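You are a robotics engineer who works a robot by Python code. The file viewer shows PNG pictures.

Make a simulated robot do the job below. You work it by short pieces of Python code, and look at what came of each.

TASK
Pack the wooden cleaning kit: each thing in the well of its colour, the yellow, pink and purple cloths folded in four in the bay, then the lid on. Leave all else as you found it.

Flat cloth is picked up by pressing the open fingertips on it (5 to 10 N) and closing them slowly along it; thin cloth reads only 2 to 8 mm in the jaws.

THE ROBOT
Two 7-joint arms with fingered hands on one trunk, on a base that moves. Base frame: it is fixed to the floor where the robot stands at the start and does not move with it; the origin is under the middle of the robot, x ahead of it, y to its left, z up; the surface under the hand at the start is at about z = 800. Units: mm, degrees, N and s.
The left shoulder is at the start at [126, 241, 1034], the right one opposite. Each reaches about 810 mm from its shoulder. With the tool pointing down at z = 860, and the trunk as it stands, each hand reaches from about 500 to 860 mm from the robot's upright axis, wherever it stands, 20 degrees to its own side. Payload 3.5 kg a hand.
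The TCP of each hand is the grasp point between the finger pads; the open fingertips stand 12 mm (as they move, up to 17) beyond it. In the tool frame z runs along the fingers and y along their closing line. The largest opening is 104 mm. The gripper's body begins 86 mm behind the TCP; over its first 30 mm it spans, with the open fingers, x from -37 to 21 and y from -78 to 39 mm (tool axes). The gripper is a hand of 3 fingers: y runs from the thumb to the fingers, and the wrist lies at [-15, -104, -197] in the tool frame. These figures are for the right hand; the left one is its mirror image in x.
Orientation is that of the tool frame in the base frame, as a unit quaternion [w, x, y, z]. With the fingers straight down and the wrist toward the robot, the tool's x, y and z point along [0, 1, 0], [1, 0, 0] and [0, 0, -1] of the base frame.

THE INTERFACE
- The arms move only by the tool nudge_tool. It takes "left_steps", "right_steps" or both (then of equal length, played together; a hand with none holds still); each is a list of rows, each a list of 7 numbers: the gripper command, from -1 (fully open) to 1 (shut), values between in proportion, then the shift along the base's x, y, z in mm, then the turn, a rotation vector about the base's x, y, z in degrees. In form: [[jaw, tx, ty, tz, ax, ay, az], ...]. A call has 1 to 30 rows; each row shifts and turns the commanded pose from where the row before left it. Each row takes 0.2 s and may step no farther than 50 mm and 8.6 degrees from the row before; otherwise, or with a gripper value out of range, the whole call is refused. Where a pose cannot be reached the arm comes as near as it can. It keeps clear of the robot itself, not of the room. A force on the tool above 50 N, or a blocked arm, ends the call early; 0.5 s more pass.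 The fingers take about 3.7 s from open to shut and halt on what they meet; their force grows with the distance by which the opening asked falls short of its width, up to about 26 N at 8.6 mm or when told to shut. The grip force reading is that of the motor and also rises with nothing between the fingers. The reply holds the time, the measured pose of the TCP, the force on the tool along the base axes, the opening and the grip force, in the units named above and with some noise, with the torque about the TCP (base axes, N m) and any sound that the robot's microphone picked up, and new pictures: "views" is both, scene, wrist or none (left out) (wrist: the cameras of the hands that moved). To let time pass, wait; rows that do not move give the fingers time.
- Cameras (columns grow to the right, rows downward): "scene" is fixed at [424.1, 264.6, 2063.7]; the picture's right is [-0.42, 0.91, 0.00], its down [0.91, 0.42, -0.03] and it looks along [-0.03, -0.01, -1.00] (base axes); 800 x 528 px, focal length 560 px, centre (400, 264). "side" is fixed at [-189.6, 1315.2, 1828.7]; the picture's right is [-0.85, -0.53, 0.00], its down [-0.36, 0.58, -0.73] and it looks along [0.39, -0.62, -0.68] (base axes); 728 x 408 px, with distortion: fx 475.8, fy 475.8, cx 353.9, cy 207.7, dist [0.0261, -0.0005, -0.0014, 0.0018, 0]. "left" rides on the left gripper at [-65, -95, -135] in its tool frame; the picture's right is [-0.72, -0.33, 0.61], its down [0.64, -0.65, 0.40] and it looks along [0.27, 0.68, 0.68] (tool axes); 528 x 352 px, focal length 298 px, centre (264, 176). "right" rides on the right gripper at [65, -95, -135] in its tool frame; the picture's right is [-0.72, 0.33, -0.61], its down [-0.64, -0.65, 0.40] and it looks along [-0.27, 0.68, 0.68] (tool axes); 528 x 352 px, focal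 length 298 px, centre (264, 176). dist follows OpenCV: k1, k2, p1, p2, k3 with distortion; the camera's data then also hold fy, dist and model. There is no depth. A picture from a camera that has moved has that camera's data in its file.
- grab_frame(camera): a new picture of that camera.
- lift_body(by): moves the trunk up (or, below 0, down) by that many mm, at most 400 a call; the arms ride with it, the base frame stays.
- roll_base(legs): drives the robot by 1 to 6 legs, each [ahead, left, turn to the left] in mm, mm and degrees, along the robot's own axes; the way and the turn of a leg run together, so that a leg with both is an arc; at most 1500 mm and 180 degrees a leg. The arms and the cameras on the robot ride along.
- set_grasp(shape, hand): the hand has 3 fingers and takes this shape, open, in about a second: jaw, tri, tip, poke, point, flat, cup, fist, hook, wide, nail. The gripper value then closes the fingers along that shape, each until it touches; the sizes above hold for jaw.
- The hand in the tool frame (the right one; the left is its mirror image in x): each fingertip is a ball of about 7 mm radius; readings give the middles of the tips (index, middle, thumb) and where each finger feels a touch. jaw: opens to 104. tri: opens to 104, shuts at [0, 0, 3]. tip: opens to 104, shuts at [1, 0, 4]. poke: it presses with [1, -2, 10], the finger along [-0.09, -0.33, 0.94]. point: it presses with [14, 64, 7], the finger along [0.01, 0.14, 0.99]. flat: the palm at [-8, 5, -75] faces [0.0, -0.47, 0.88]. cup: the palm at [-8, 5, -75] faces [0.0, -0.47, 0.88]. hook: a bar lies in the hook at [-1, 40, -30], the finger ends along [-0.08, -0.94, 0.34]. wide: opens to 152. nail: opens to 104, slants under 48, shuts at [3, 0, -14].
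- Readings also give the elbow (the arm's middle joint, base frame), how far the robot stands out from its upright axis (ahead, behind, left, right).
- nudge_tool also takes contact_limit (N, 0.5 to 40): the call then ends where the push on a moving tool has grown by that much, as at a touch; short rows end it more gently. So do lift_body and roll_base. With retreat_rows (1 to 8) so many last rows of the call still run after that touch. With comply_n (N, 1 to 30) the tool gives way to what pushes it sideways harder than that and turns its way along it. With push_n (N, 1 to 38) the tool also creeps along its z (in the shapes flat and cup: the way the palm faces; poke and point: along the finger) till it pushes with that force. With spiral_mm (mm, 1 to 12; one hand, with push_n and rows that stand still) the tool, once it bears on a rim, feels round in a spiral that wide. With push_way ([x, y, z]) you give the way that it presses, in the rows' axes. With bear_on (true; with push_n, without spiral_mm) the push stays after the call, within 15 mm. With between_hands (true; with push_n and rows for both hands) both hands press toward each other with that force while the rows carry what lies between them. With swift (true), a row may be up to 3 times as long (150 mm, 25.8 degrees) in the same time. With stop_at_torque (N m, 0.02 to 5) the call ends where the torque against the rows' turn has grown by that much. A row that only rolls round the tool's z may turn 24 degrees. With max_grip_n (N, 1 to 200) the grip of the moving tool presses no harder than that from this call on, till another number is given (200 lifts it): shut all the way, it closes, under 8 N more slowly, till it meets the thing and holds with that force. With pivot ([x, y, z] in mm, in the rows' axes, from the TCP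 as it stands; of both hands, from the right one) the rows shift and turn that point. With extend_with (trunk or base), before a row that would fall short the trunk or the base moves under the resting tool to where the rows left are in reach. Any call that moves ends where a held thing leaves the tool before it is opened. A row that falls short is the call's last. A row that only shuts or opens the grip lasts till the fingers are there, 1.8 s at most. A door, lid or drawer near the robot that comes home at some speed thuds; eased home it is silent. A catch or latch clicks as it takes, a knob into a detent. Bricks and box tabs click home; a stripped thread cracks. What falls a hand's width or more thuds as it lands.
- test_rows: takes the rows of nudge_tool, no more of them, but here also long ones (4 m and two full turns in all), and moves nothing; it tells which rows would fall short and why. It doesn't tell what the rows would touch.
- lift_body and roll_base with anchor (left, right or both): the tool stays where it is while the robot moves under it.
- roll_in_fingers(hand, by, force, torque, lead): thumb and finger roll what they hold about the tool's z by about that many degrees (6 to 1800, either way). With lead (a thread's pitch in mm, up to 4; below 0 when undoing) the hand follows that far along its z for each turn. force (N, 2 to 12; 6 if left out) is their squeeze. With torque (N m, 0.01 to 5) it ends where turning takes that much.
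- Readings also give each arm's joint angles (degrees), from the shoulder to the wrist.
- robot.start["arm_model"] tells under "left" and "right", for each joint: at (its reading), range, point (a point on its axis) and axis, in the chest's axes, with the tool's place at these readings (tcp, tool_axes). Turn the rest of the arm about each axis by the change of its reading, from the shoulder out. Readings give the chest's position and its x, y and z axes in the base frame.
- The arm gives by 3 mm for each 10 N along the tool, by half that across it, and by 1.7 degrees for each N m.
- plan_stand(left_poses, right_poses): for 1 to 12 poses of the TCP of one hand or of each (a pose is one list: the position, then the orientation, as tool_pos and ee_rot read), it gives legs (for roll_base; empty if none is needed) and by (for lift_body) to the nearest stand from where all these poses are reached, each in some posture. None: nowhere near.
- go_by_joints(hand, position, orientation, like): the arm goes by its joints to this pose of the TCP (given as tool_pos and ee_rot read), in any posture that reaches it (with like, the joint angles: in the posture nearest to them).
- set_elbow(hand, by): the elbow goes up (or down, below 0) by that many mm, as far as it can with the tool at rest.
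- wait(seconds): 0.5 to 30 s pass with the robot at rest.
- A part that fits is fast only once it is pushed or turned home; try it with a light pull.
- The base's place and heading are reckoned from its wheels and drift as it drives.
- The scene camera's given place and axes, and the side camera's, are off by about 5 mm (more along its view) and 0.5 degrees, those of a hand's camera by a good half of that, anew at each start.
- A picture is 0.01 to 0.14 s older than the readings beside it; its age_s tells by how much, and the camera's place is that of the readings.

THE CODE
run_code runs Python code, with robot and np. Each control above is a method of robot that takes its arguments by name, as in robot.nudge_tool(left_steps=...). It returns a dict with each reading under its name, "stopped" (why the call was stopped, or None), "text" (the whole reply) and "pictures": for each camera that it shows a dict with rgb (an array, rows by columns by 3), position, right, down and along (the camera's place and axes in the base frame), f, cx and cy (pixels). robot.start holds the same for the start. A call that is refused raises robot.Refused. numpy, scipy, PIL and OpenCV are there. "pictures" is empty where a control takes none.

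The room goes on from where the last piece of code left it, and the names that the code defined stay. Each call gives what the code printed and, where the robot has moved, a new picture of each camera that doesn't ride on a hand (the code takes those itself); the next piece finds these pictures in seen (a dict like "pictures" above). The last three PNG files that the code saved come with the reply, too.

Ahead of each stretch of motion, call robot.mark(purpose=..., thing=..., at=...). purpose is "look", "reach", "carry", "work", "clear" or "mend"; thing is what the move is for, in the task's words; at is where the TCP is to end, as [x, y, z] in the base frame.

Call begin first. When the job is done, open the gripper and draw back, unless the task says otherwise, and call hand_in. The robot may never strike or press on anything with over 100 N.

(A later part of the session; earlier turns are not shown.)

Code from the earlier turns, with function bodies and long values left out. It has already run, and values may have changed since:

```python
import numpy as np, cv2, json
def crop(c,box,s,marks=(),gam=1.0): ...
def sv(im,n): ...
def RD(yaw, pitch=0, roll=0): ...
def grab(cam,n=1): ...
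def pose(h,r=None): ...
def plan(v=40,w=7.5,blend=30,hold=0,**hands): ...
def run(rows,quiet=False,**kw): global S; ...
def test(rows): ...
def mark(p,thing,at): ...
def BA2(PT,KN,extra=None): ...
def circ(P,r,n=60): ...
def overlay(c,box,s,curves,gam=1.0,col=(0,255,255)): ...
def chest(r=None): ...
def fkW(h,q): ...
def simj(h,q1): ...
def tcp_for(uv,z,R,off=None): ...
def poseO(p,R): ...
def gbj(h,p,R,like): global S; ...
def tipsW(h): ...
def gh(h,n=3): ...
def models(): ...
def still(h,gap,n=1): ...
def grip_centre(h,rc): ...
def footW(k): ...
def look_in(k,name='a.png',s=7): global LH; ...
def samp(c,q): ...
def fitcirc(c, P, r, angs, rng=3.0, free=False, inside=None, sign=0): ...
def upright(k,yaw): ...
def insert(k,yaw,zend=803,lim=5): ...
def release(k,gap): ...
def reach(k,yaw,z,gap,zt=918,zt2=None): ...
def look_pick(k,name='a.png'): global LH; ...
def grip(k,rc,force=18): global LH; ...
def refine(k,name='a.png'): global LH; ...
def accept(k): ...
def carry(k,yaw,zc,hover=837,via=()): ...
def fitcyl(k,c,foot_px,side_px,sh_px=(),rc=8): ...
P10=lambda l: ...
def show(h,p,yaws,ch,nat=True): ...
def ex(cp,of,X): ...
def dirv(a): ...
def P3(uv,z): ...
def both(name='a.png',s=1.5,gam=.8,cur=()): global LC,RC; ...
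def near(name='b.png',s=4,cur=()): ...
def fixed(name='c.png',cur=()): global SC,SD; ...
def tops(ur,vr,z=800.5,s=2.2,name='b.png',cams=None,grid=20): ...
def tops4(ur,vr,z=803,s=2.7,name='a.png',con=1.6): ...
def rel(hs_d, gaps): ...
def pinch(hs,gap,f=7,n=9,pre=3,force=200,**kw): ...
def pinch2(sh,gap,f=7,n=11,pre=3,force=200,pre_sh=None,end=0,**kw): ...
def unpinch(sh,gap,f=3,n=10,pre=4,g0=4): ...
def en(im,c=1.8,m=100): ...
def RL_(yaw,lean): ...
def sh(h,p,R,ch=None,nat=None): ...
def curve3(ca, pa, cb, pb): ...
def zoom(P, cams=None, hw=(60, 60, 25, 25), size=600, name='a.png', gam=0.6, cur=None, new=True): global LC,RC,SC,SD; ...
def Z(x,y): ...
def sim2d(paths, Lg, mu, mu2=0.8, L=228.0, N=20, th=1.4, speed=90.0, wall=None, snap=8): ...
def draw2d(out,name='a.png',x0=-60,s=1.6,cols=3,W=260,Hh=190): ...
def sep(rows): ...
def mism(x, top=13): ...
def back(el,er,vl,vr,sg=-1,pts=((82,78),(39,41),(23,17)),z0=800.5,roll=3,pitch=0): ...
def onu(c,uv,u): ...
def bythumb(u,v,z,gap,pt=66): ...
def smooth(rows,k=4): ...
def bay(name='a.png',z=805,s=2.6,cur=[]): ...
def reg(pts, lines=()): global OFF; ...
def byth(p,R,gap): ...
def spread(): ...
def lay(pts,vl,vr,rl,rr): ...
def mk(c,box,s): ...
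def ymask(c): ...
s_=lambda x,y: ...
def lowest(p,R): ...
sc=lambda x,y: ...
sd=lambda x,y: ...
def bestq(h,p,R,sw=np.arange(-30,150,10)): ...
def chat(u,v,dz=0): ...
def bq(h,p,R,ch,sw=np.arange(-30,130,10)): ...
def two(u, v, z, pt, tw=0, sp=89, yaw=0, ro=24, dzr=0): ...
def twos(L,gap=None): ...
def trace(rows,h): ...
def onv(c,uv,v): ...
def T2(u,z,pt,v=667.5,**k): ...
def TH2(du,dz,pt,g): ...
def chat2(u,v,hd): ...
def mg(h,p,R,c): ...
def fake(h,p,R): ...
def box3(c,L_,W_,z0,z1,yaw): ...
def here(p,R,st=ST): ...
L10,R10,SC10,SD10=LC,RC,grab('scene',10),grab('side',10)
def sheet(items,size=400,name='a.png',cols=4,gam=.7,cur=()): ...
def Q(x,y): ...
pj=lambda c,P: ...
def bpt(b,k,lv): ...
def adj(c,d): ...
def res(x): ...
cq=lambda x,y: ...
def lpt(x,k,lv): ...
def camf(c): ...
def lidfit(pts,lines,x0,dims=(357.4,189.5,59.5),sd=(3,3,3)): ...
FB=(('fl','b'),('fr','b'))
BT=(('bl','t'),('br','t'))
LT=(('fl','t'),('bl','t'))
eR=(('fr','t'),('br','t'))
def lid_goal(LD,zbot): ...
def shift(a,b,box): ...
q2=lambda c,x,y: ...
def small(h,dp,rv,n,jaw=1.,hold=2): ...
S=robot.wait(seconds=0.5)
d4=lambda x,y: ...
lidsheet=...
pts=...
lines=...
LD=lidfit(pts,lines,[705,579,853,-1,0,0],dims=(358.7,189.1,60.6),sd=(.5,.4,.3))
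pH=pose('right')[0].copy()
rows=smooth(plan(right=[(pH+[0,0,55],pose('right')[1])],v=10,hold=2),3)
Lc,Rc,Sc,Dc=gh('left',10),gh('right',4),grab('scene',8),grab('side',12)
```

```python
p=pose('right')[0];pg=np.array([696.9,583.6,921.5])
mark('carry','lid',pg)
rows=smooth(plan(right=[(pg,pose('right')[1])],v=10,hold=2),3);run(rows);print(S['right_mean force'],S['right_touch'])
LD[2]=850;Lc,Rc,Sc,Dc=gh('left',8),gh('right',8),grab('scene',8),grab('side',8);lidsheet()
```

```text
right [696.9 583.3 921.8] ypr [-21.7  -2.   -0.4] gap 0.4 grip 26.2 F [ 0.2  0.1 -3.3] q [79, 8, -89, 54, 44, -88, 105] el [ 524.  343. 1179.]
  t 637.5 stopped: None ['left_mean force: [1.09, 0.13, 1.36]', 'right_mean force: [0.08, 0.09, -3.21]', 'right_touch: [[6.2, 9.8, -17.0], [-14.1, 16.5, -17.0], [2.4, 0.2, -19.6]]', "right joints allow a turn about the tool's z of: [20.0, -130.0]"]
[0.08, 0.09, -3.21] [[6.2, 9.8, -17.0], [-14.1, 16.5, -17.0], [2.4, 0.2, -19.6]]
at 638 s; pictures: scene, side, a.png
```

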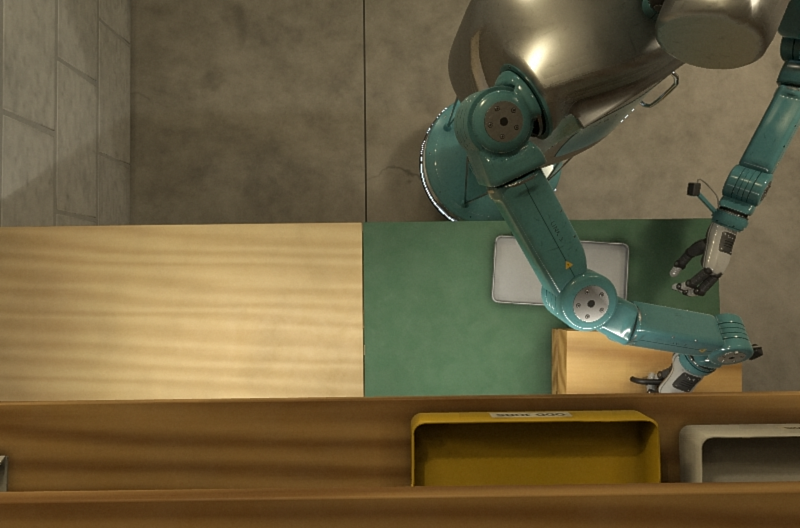

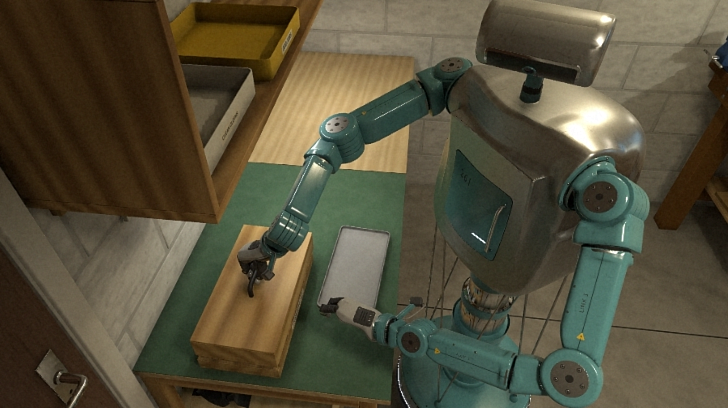

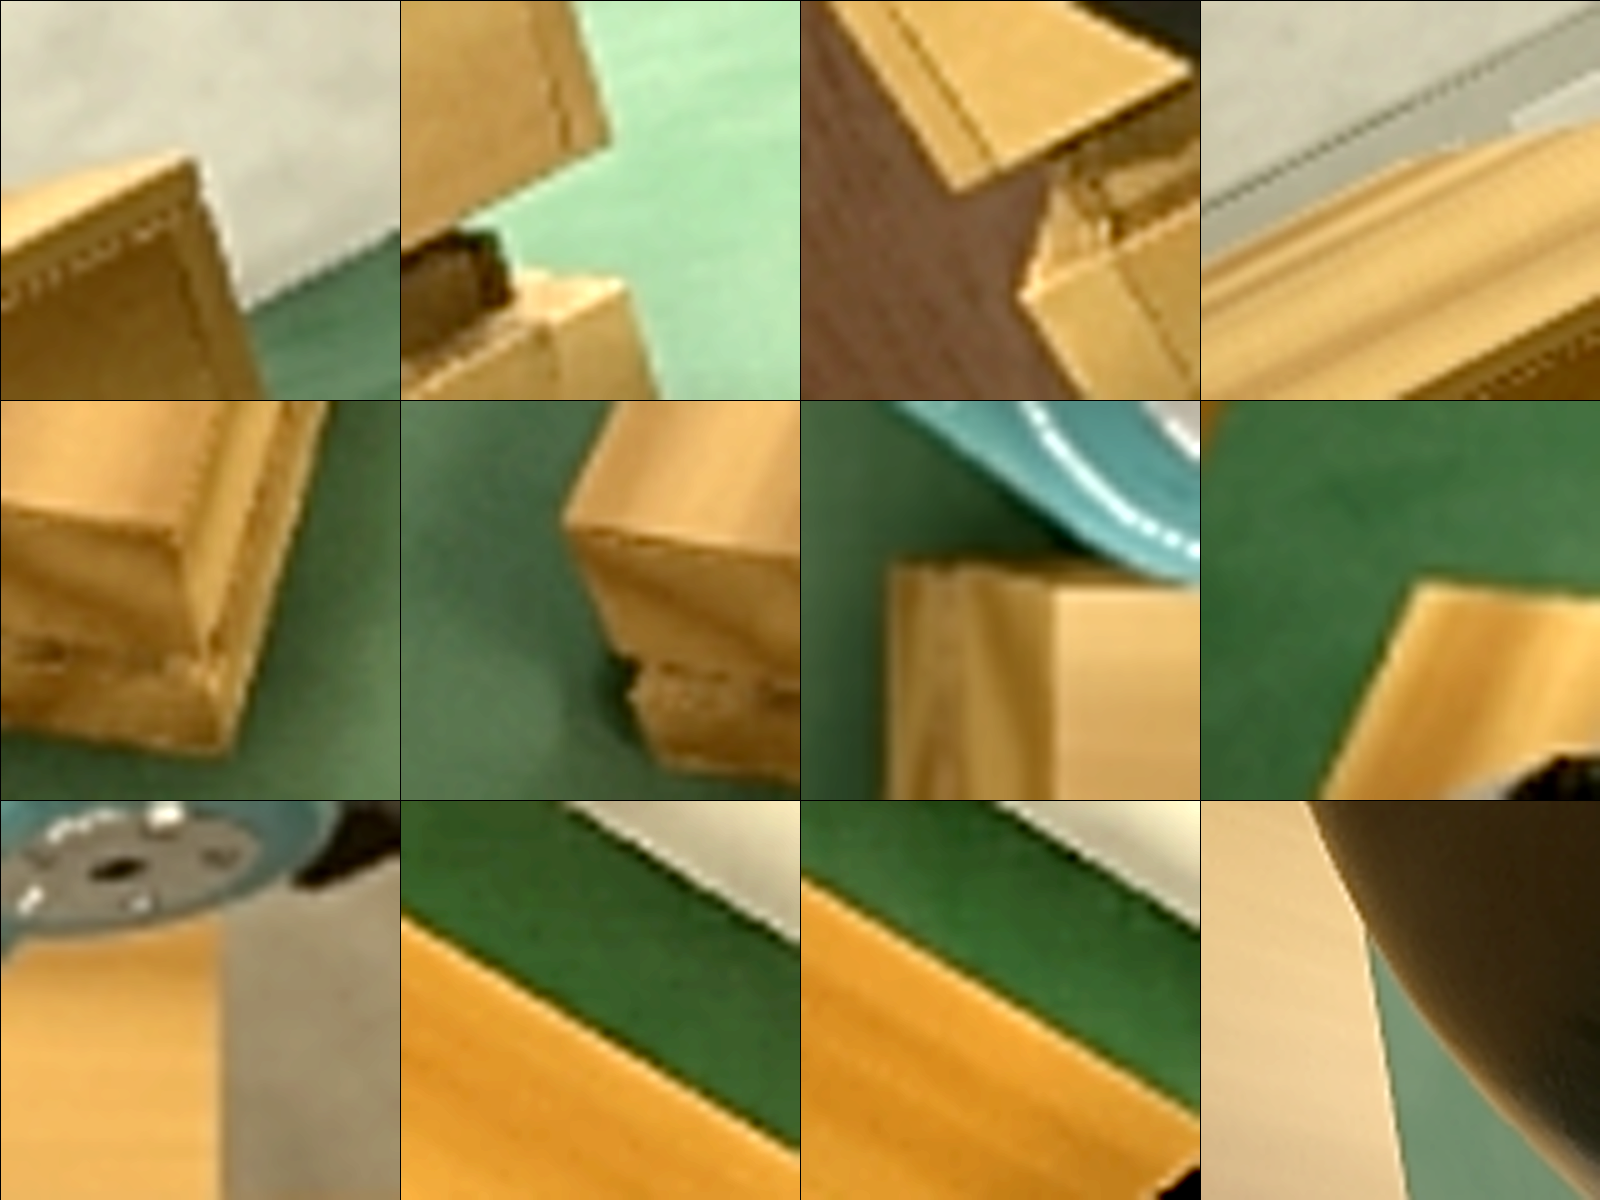

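```python
pts=[(Q(192,153),'fr','t'),(Q(613,146),'fr','b'),(Q(956,194),'fl','b'),(Q(176,530),'fl','t'),(Q(564,523),'bl','t'),(Q(1417,581),'br','t'),(Q(1055,588),'fr','t')]
lines=[(Q(566,2),('fr','b'),('fr','t')),(Q(828,2),('fl','b'),('fl','t')),(Q(1210,256),*BT),(Q(1590,120),*eR),(Q(405,917),*BT),(Q(795,1151),*BT),(Q(805,877),*BT),(Q(1195,1115),*BT),(Q(1366,935),*eR),(Q(1406,1192),*eR),(Q(405,248),*FB),(Q(1188,72),*FB),(Q(220,950),*LT),(Q(222,1180),*LT),(Q(1058,780),*eR)]
LD=lidfit(pts,lines,[705,579,850,-1,0,0],dims=(358.7,189.1,60.6),sd=(.5,.4,.3))
```

```text
pos [704.2 578.3 850.6] ypr ['-1.84', '-0.83', '-0.45'] dims [358.6 189.   60.8] sd ['0.34', '0.19', '0.31', '0.12', '0.17', '0.07', '0.36', '0.35', '0.25']
[0.5, 0.4, -0.1, -0.4, 0.1, -0.2, 0.1, 0.1, -0.2, 0.1, -0.1, 0.1, 0.8, 0.6, -0.4, -0.2, -0.1, 0.3, 0.0, -0.0, -0.1, 0.2, -0.1, -0.1, -0.0, -0.2, 0.4, 0.5, 0.4, -0.1, -0.1, 0.2, 0.0, -0.1, 0.3, -0.3, -0.1, 0.0]
fl [ 1.   0.2 12.1]  fr [-2.2 -0.9 14.9]  bl [ 0.4 -1.4 14.9]  br [-2.8 -2.5 17.6]
at 638 s; pictures: none, as the robot has not moved
```

```python
p0=pose('right')[0]
rows={'right_steps':small('right',[.7,.7,-1],[.3,0,.45],3,hold=2)['right_steps']+small('right',[0,0,-10.5],[0,0,0],7,hold=0)['right_steps']+small('right',[.6,0,-3],[0,0,0],3,hold=2)['right_steps']}
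mark('carry','lid',p0+[1.3,.7,-14.5]);run(rows,contact_limit=6);print(S['right_torque'],S['right_touch'],S.get('right_mean force'),pose('right')[0]-p0)
LD[2]=838;Lc,Rc,Sc,Dc=gh('left',8),gh('right',8),grab('scene',8),grab('side',8);lidsheet()
```

```text
right [697.9 584.2 907.4] ypr [-21.2  -2.3   0.1] gap 0.4 grip 26.1 F [ 0.1  0.2 -3.4] q [78, 7, -89, 52, 43, -86, 105] el [ 522.  344. 1171.]
  t 641.1 stopped: None ['left_mean force: [1.07, 0.1, 1.35]', 'right_mean force: [0.05, 0.54, -3.46]', 'right_touch: [[6.5, 9.8, -16.8], [-13.7, 16.6, -17.4], [1.4, 0.4, -20.9]]', "right joints allow a turn about the tool's z of: [20.0, -90.0]"]
[-0.06, 0.03, -0.04] [[6.5, 9.8, -16.8], [-13.7, 16.6, -17.4], [1.4, 0.4, -20.9]] [0.05, 0.54, -3.46] [  1.    0.8 -14.4]
at 641 s; pictures: scene, side, a.png
```

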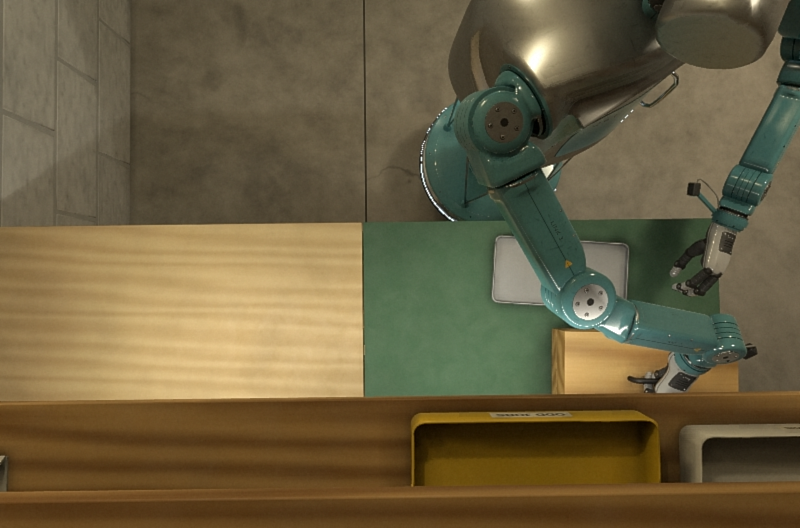

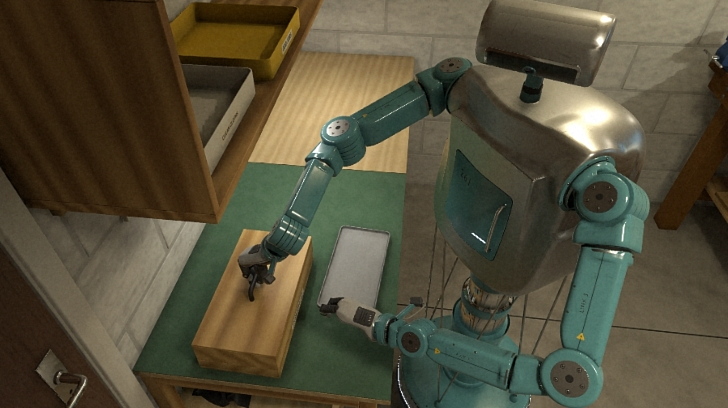

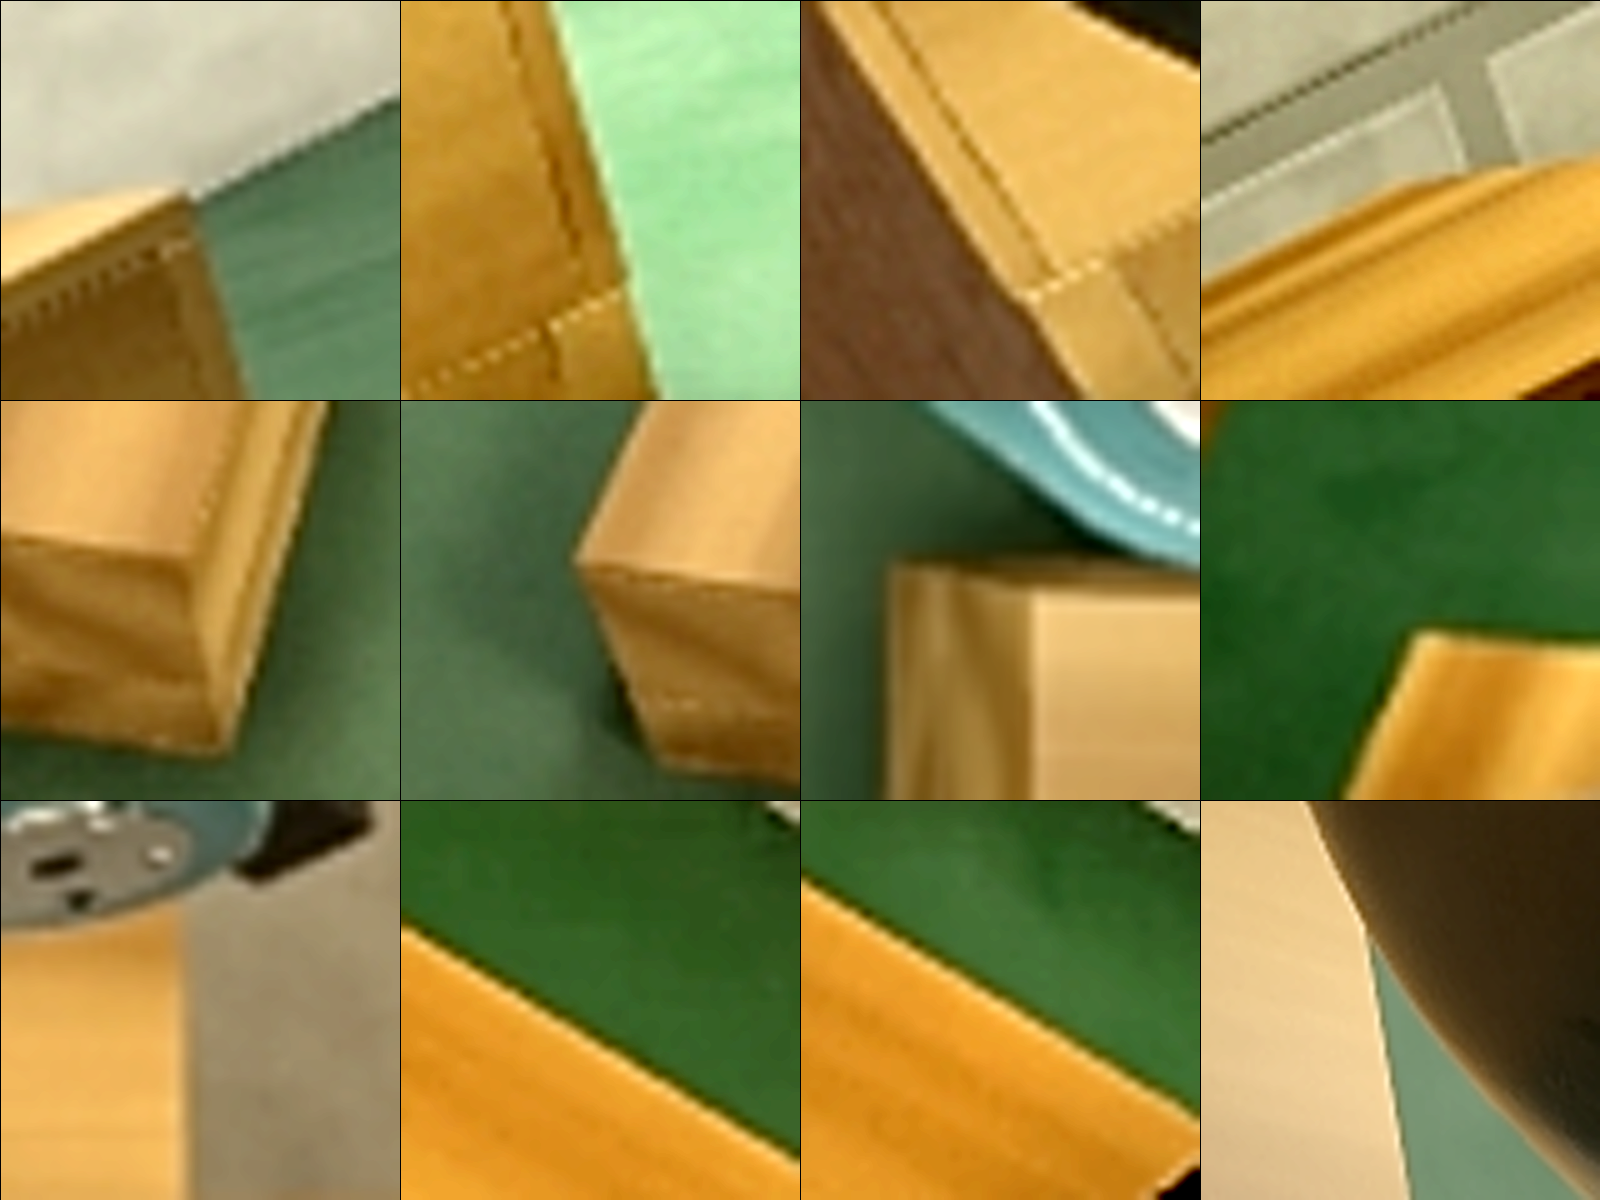

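```python
p1=pose('right')[0]
mark('work','lid',p1-[0,0,2]);run({'right_steps':[[1,0,0,0,0,0,0]]*12},push_n=38,push_way=[0,0,-1])
print(S['right_fingertips'],S['right_torque'],S['right_touch'],pose('right')[0]-p1)
Lc,Rc,Sc,Dc=gh('left',8),gh('right',8),grab('scene',8),grab('side',8);lidsheet()
```

```text
right [700.  585.5 905.9] ypr [-21.2  -1.4   1. ] gap 1.1 grip 25.9 F [-2.4 -4.7 34.3] q [77, 7, -89, 51, 41, -85, 105] el [ 519.  347. 1168.]
  t 643.7 stopped: None ['left_mean force: [1.23, 0.22, 1.14]', 'right_mean force: [-0.39, -4.36, 27.56]', 'right_touch: [[5.6, 8.6, -17.7], -, [1.3, -1.0, -20.9]]', "right joints allow a turn about the tool's z of: [10.0, -80.0]"]
[[5.6, 0.1, 0.2], [-11.0, 1.9, -0.3], [-1.5, 5.4, -1.2]] [0.09, -0.03, -0.05] [[5.6, 8.6, -17.7], None, [1.3, -1.0, -20.9]] [ 2.   1.3 -1.5]
at 644 s; pictures: scene, side, a.png
```

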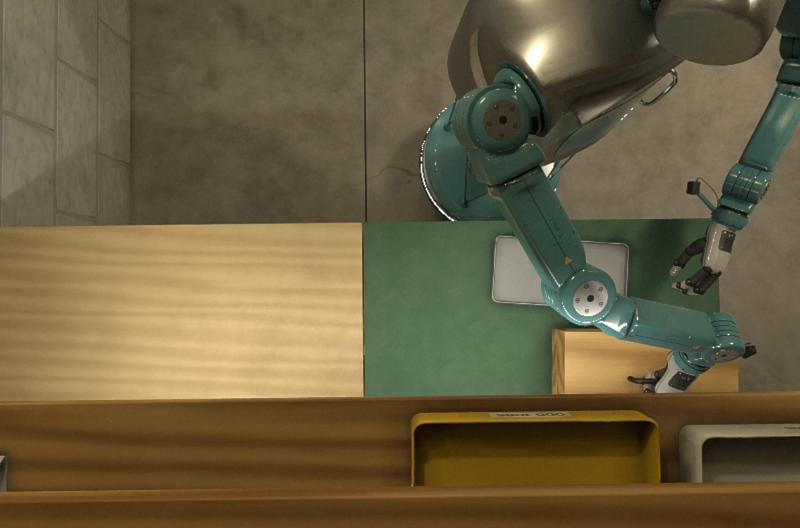

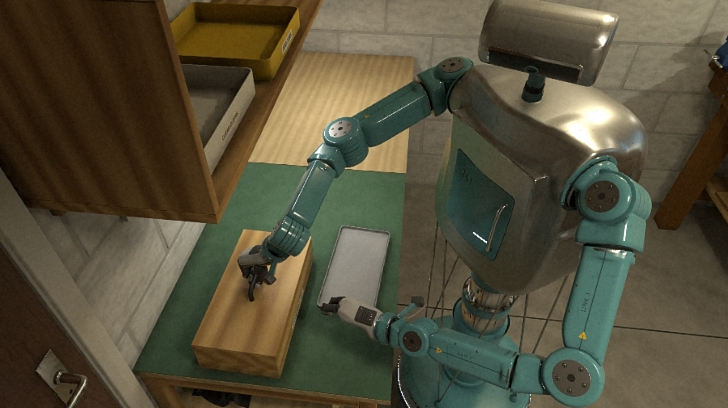

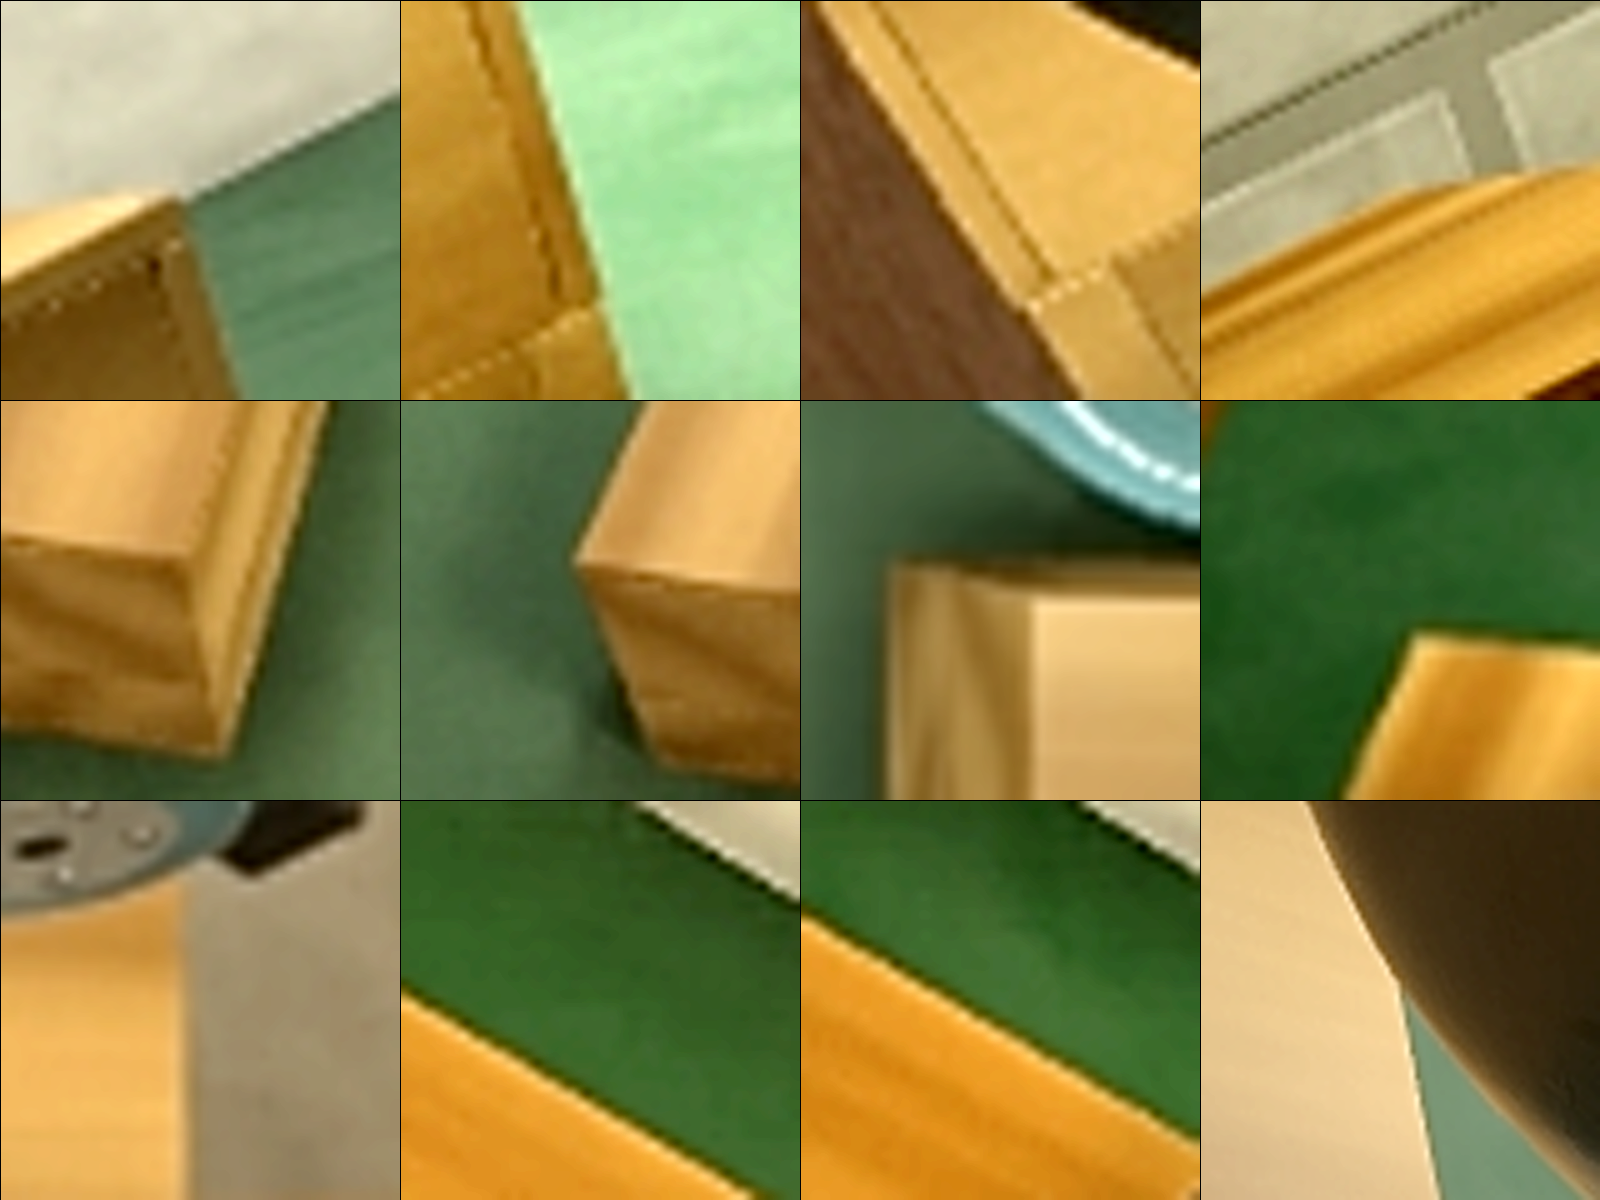

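```python
mark('work','lid',p1+[0,0,1.5])
rows={'right_steps':small('right',[0,0,20],[0,0,0],5,hold=0)['right_steps']+small('right',[0,0,4.8],[0,0,0],3,hold=3)['right_steps']}
run(rows);print(S['right_mean force'],S['right_touch'],pose('right')[0]-p1)
Lc,Rc,Sc,Dc=gh('left',8),gh('right',8),grab('scene',8),grab('side',8)
sheet([(Lc,(483,130),20),(Lc,(170,288),20),(Dc,pj(Dc,[614,757,870]),22),(Dc,pj(Dc,[803,753,870]),22)])
```

```text
right [698.2 584.1 910.8] ypr [-21.2  -2.3   0.1] gap 0.4 grip 25.7 F [ 0.1  1.4 -3.6] q [77, 8, -88, 53, 42, -87, 104] el [ 522.  343. 1171.]
  t 646.0 stopped: None ['left_mean force: [1.53, 0.0, 0.87]', 'right_mean force: [-0.39, 0.94, -3.78]', 'right_touch: [[6.6, 9.7, -18.4], [-14.7, 16.7, -17.5], [1.0, -0.5, -20.1]]', "right joints allow a turn about the tool's z of: [20.0, -120.0]"]
[-0.39, 0.94, -3.78] [[6.6, 9.7, -18.4], [-14.7, 16.7, -17.5], [1.0, -0.5, -20.1]] [ 0.3 -0.   3.4]
at 646 s; pictures: scene, side, a.png
```

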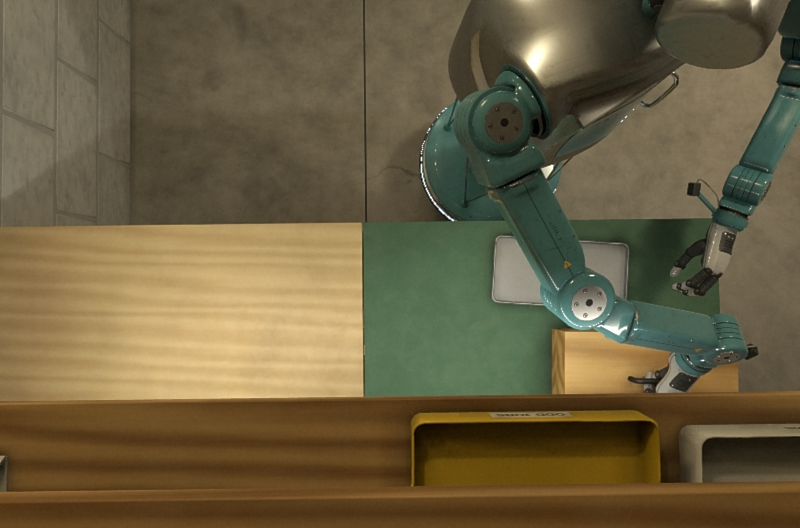

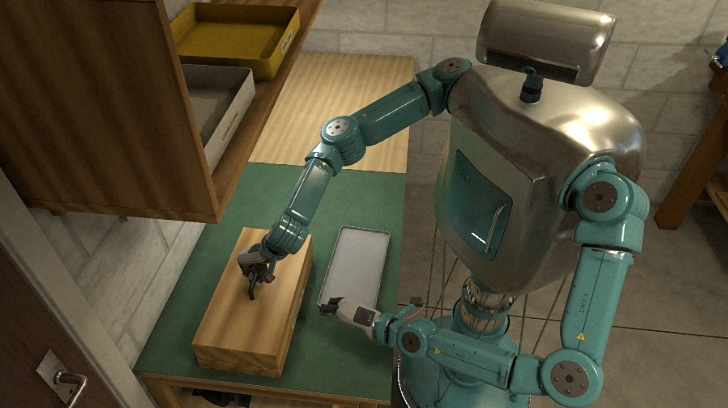

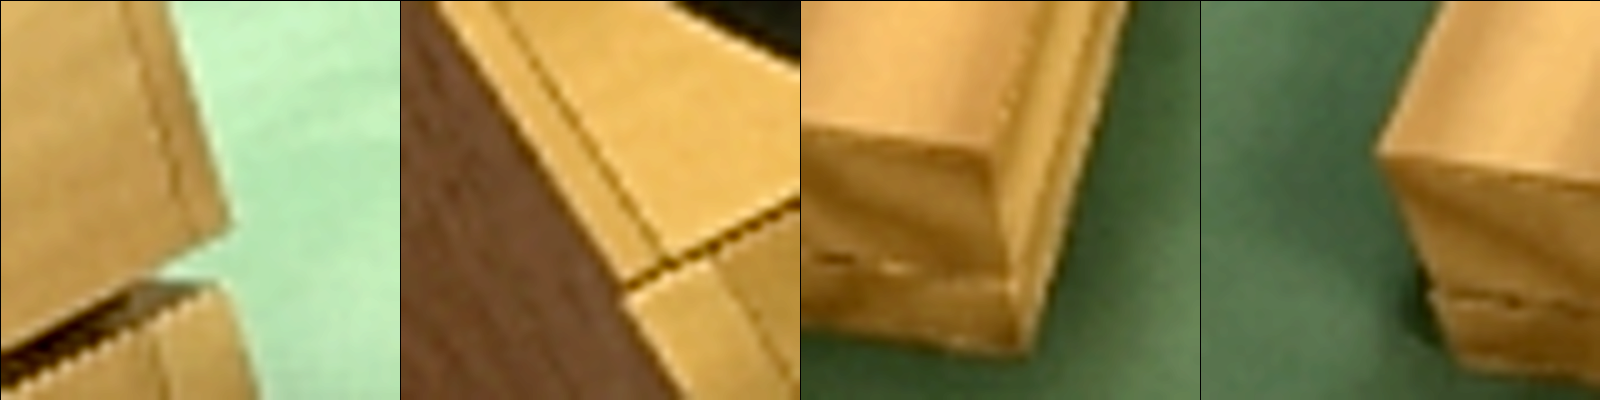

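```python
p,R=pose('right')
mark('carry','lid',p-[0,0,4.2]);run(small('right',[0,0,-4.2],[0,0,0],3,hold=1),quiet=True)
p,R=pose('right');print(p,S['right_ft_force'])
mark('clear','lid',[704,580,965])
rows=plan(right=[(p+[.5,0,1],R,24),([703,581,912],RD(-16,-1),48)],v=[.6,1.6],w=1.5,blend=.3,hold=1);print(len(rows['right_steps']))
run(rows);print(S['right_fingertips'],S['right_touch'] if 'right_touch' in S else None)
Lc,Rc,Dc=gh('left',8),gh('right',8),grab('side',8)
sheet([(Lc,(483,130),20),(Lc,(170,288),20),(Lc,(280,135),50),(Rc,(245,215),80)])
```

```text
[698.4 584.  906.8] [0.7, 0.7, -2.4]
9
right [702.  581.4 912.3] ypr [-16.1  -0.9   0. ] gap 47.9 grip 0.0 F [-0.   0.6  0. ] q [77, 10, -89, 57, 40, -85, 102] el [ 528.  331. 1171.]
  t 650.0 stopped: None ["right joints allow a turn about the tool's z of: [20.0, -120.0]"]
[[6.4, 30.5, 4.1], [-10.7, 32.3, 4.1], [-0.6, -31.9, 2.7]] None
at 650 s; pictures: scene, side, a.png
```

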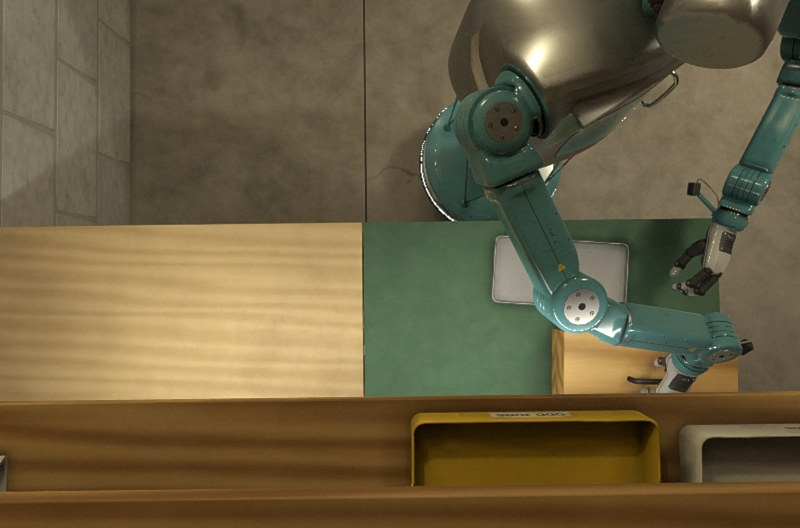

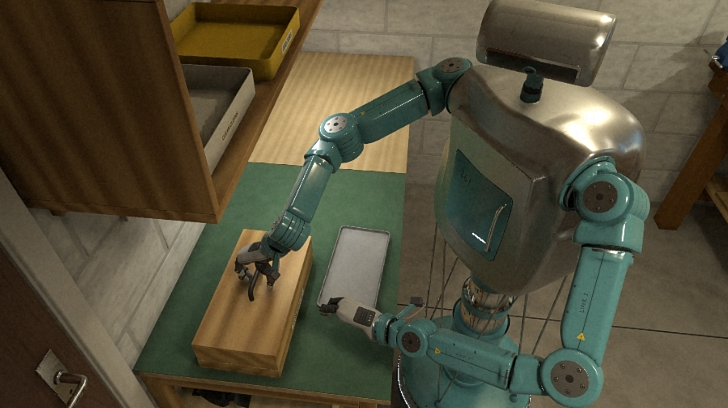

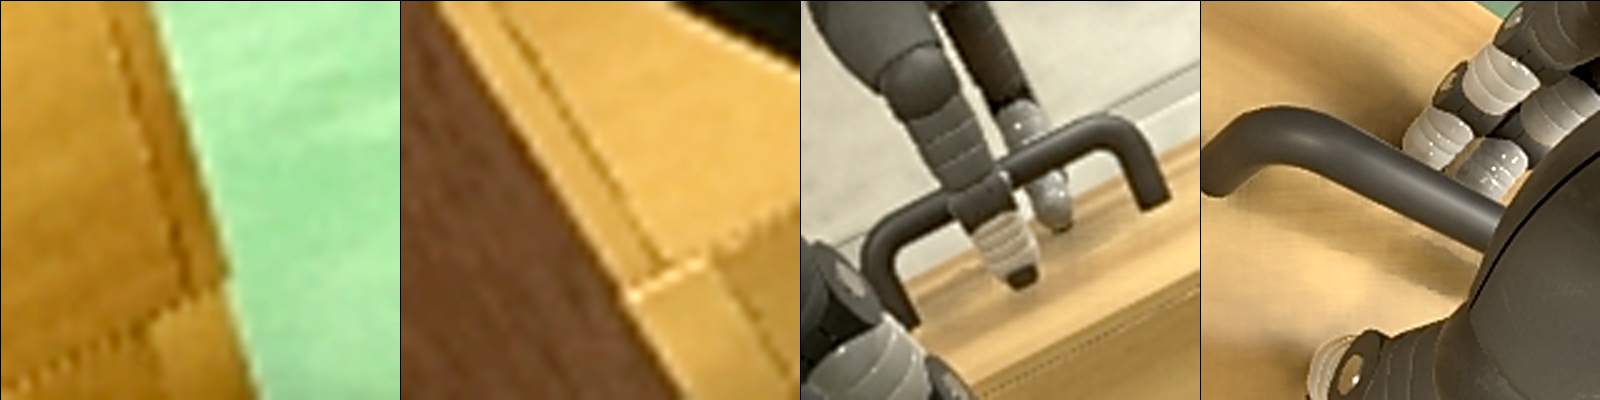

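```python
pl,Rl_=pose('left')
rows=smooth(plan(right=[([702,579,978],RD(-12,0),104),([540,400,1000],RD(28,8),104)],left=[(pl+[-12,0,6],Rl_,104),(pl+[-70,5,35],Rl_,104)],v=[18,32],blend=22,hold=2),3)
t=test(rows);print(len(rows['right_steps']),t)
a=np.array([p for p,R in trace(rows,'right')]);print(a[:8].round())
if 'short' not in t:
    mark('clear','lid',[540,400,1000]);run(rows)
    Lc,Rc,Sc,Dc=gh('left',6),gh('right',6),grab('scene',8),grab('side',8)
    sv(np.vstack([np.hstack([crop(Lc,(0,0,528,352),1.5,gam=.7),crop(Rc,(0,0,528,352),1.5,gam=.7)]),np.hstack([crop(Sc,(476,215,740,391),3,gam=.8),crop(Dc,(150,215,414,391),3,gam=.8)])]),'a.png')
```

```text
17 right hand would fall short: row 14 (row 14: joint 4 at its end (1 is at the shoulder); short by 12.0 mm and 2.0 degrees; the last pose is in reach with the trunk moved by 50.0 mm; with extend_with the robot looks for a place from which the rows are in reach)
left fingertips at the last pose, as now bent (base frame): [[109.0, 763.0, 941.0], [106.0, 779.0, 935.0], [81.0, 757.0, 920.0]]
right fingertips at the last pose, as now bent (base frame): [[316.0, 625.0, 1000.0], [331.0, 616.0, 1000.0], [286.0, 570.0, 992.0]]
[[702. 581. 915.]
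 [702. 581. 923.]
 [702. 580. 937.]
 [701. 579. 954.]
 [695. 572. 968.]
 [683. 558. 978.]
 [665. 538. 983.]
 [645. 516. 986.]]
at 650 s; pictures: scene, side
```

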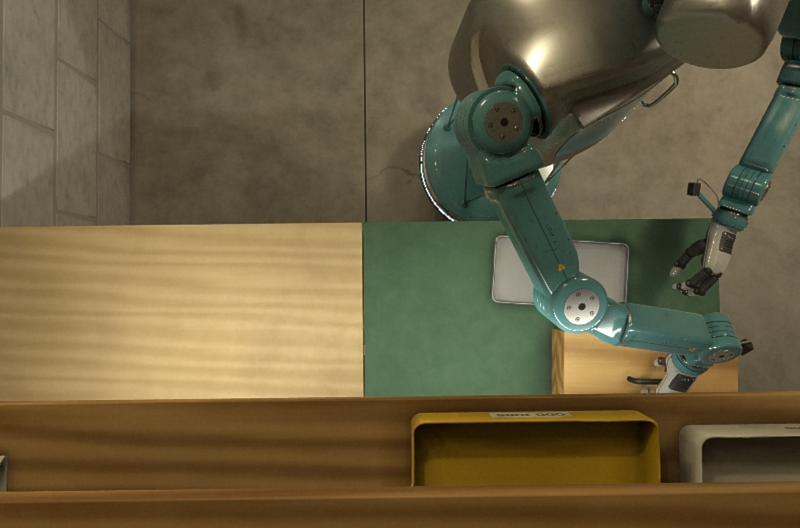

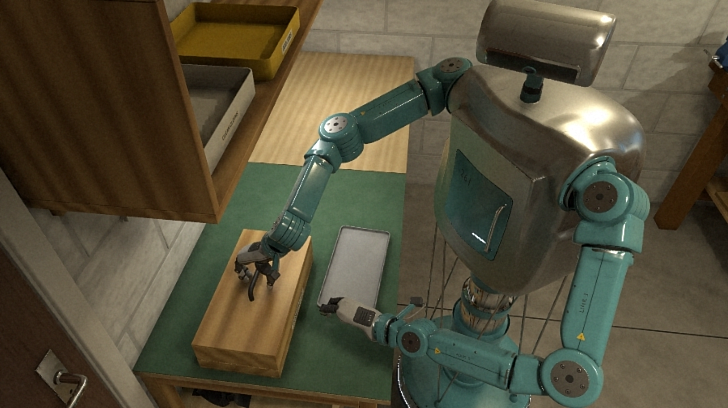

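```python
E=[590,310,985]
rows=smooth(plan(right=[([702,579,978],RD(-12,0),104),(E,RD(58,0),104)],left=[(pl+[-12,0,6],Rl_,104),(pl+[-70,5,35],Rl_,104)],v=[18,34],blend=22,hold=2),3)
t=test(rows);print(len(rows['right_steps']),t,bq('right',E,RD(58,0),chest()))
if 'short' not in t:
    mark('clear','lid',E);run(rows)
    Lc,Rc,Sc,Dc=gh('left',6),gh('right',6),grab('scene',8),grab('side',8)
    sv(np.vstack([np.hstack([crop(Lc,(0,0,528,352),1.5,gam=.7),crop(Rc,(0,0,528,352),1.5,gam=.7)]),np.hstack([crop(Sc,(476,215,740,391),3,gam=.8),crop(Dc,(150,215,414,391),3,gam=.8)])]),'a.png')
```

```text
18 every row is in reach
left fingertips at the last pose, as now bent (base frame): [[109.0, 763.0, 940.0], [105.0, 779.0, 935.0], [81.0, 757.0, 920.0]]
right fingertips at the last pose, as now bent (base frame): [[386.0, 571.0, 981.0], [403.0, 570.0, 981.0], [387.0, 507.0, 981.0]] (11, 20, [7, 24, 20, 132, 47, -103, -15], [373, 107, 991])
right [590.5 309.7 984.5] ypr [58.2  0.2 -0.3] gap 95.8 grip 0.0 F [0.5 0.4 0. ] q [81, 90, -94, 132, 60, -42, 27] el [ 457.  -42. 1253.]
left [430.5 645.5 931.7] ypr [ -2.4  33.8 -22.3] gap 102.2 grip 0.1 F [ 2.2 -0.6  0.6] q [34, 50, -65, 114, 12, -10, 55] el [  -4.  845. 1079.]
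  t 653.7 stopped: None ['left_mean force: [1.87, 0.33, 0.43]', 'right_mean force: [0.2, 0.65, 0.22]', "left joints allow a turn about the tool's z of: [280.0, -120.0]", "right joints allow a turn about the tool's z of: [130.0, -200.0]"]
at 655 s; pictures: scene, side, a.png
```

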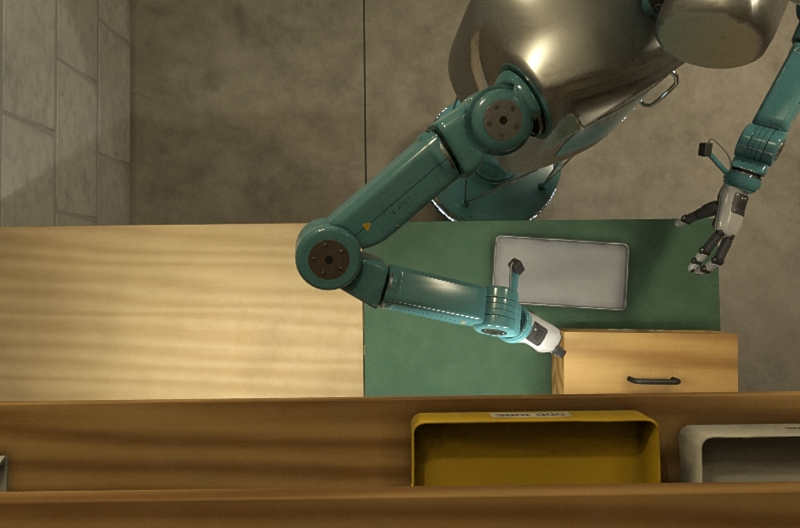

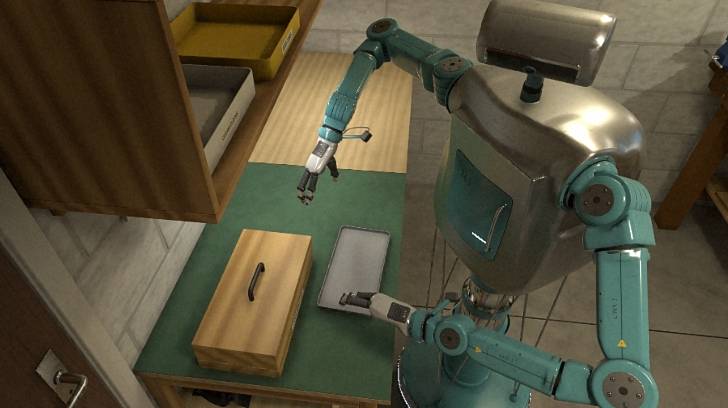

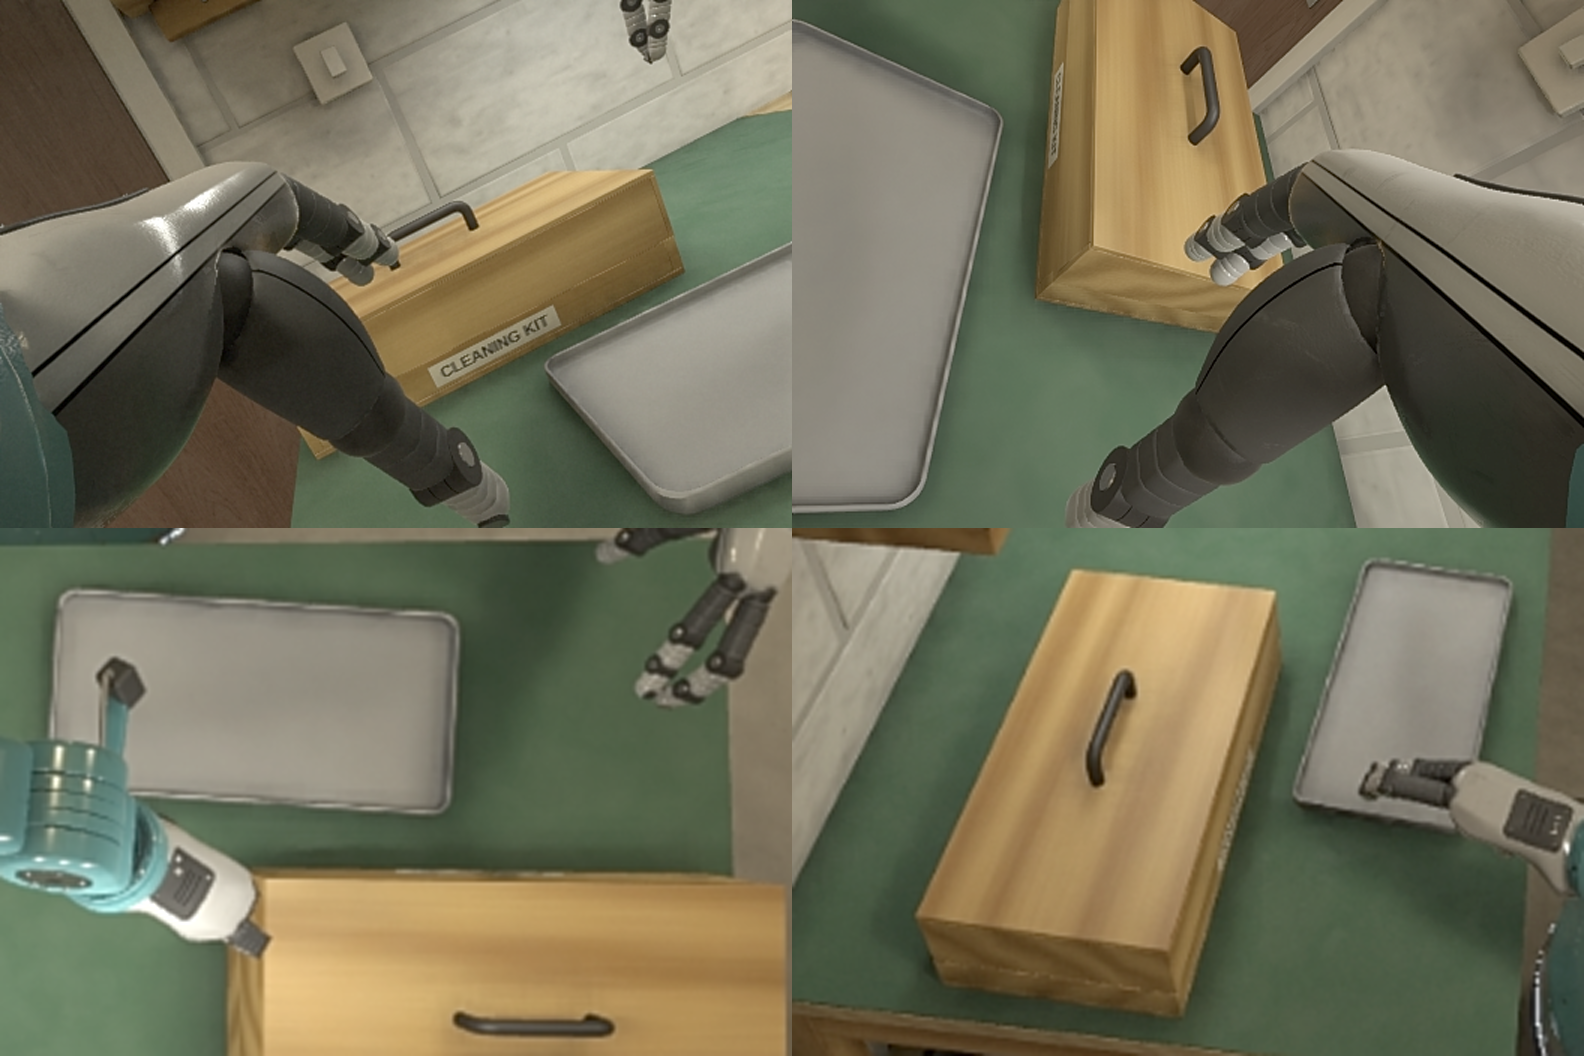

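```python
P0=robot.start['pictures']
sv(np.vstack([np.hstack([P0['scene']['rgb'],Sc['rgb']]),np.hstack([cv2.resize(P0['side']['rgb'],(800,448)),cv2.resize(Dc['rgb'],(800,448))])]),'a.png')
```

```text
at 655 s; pictures: a.png
```

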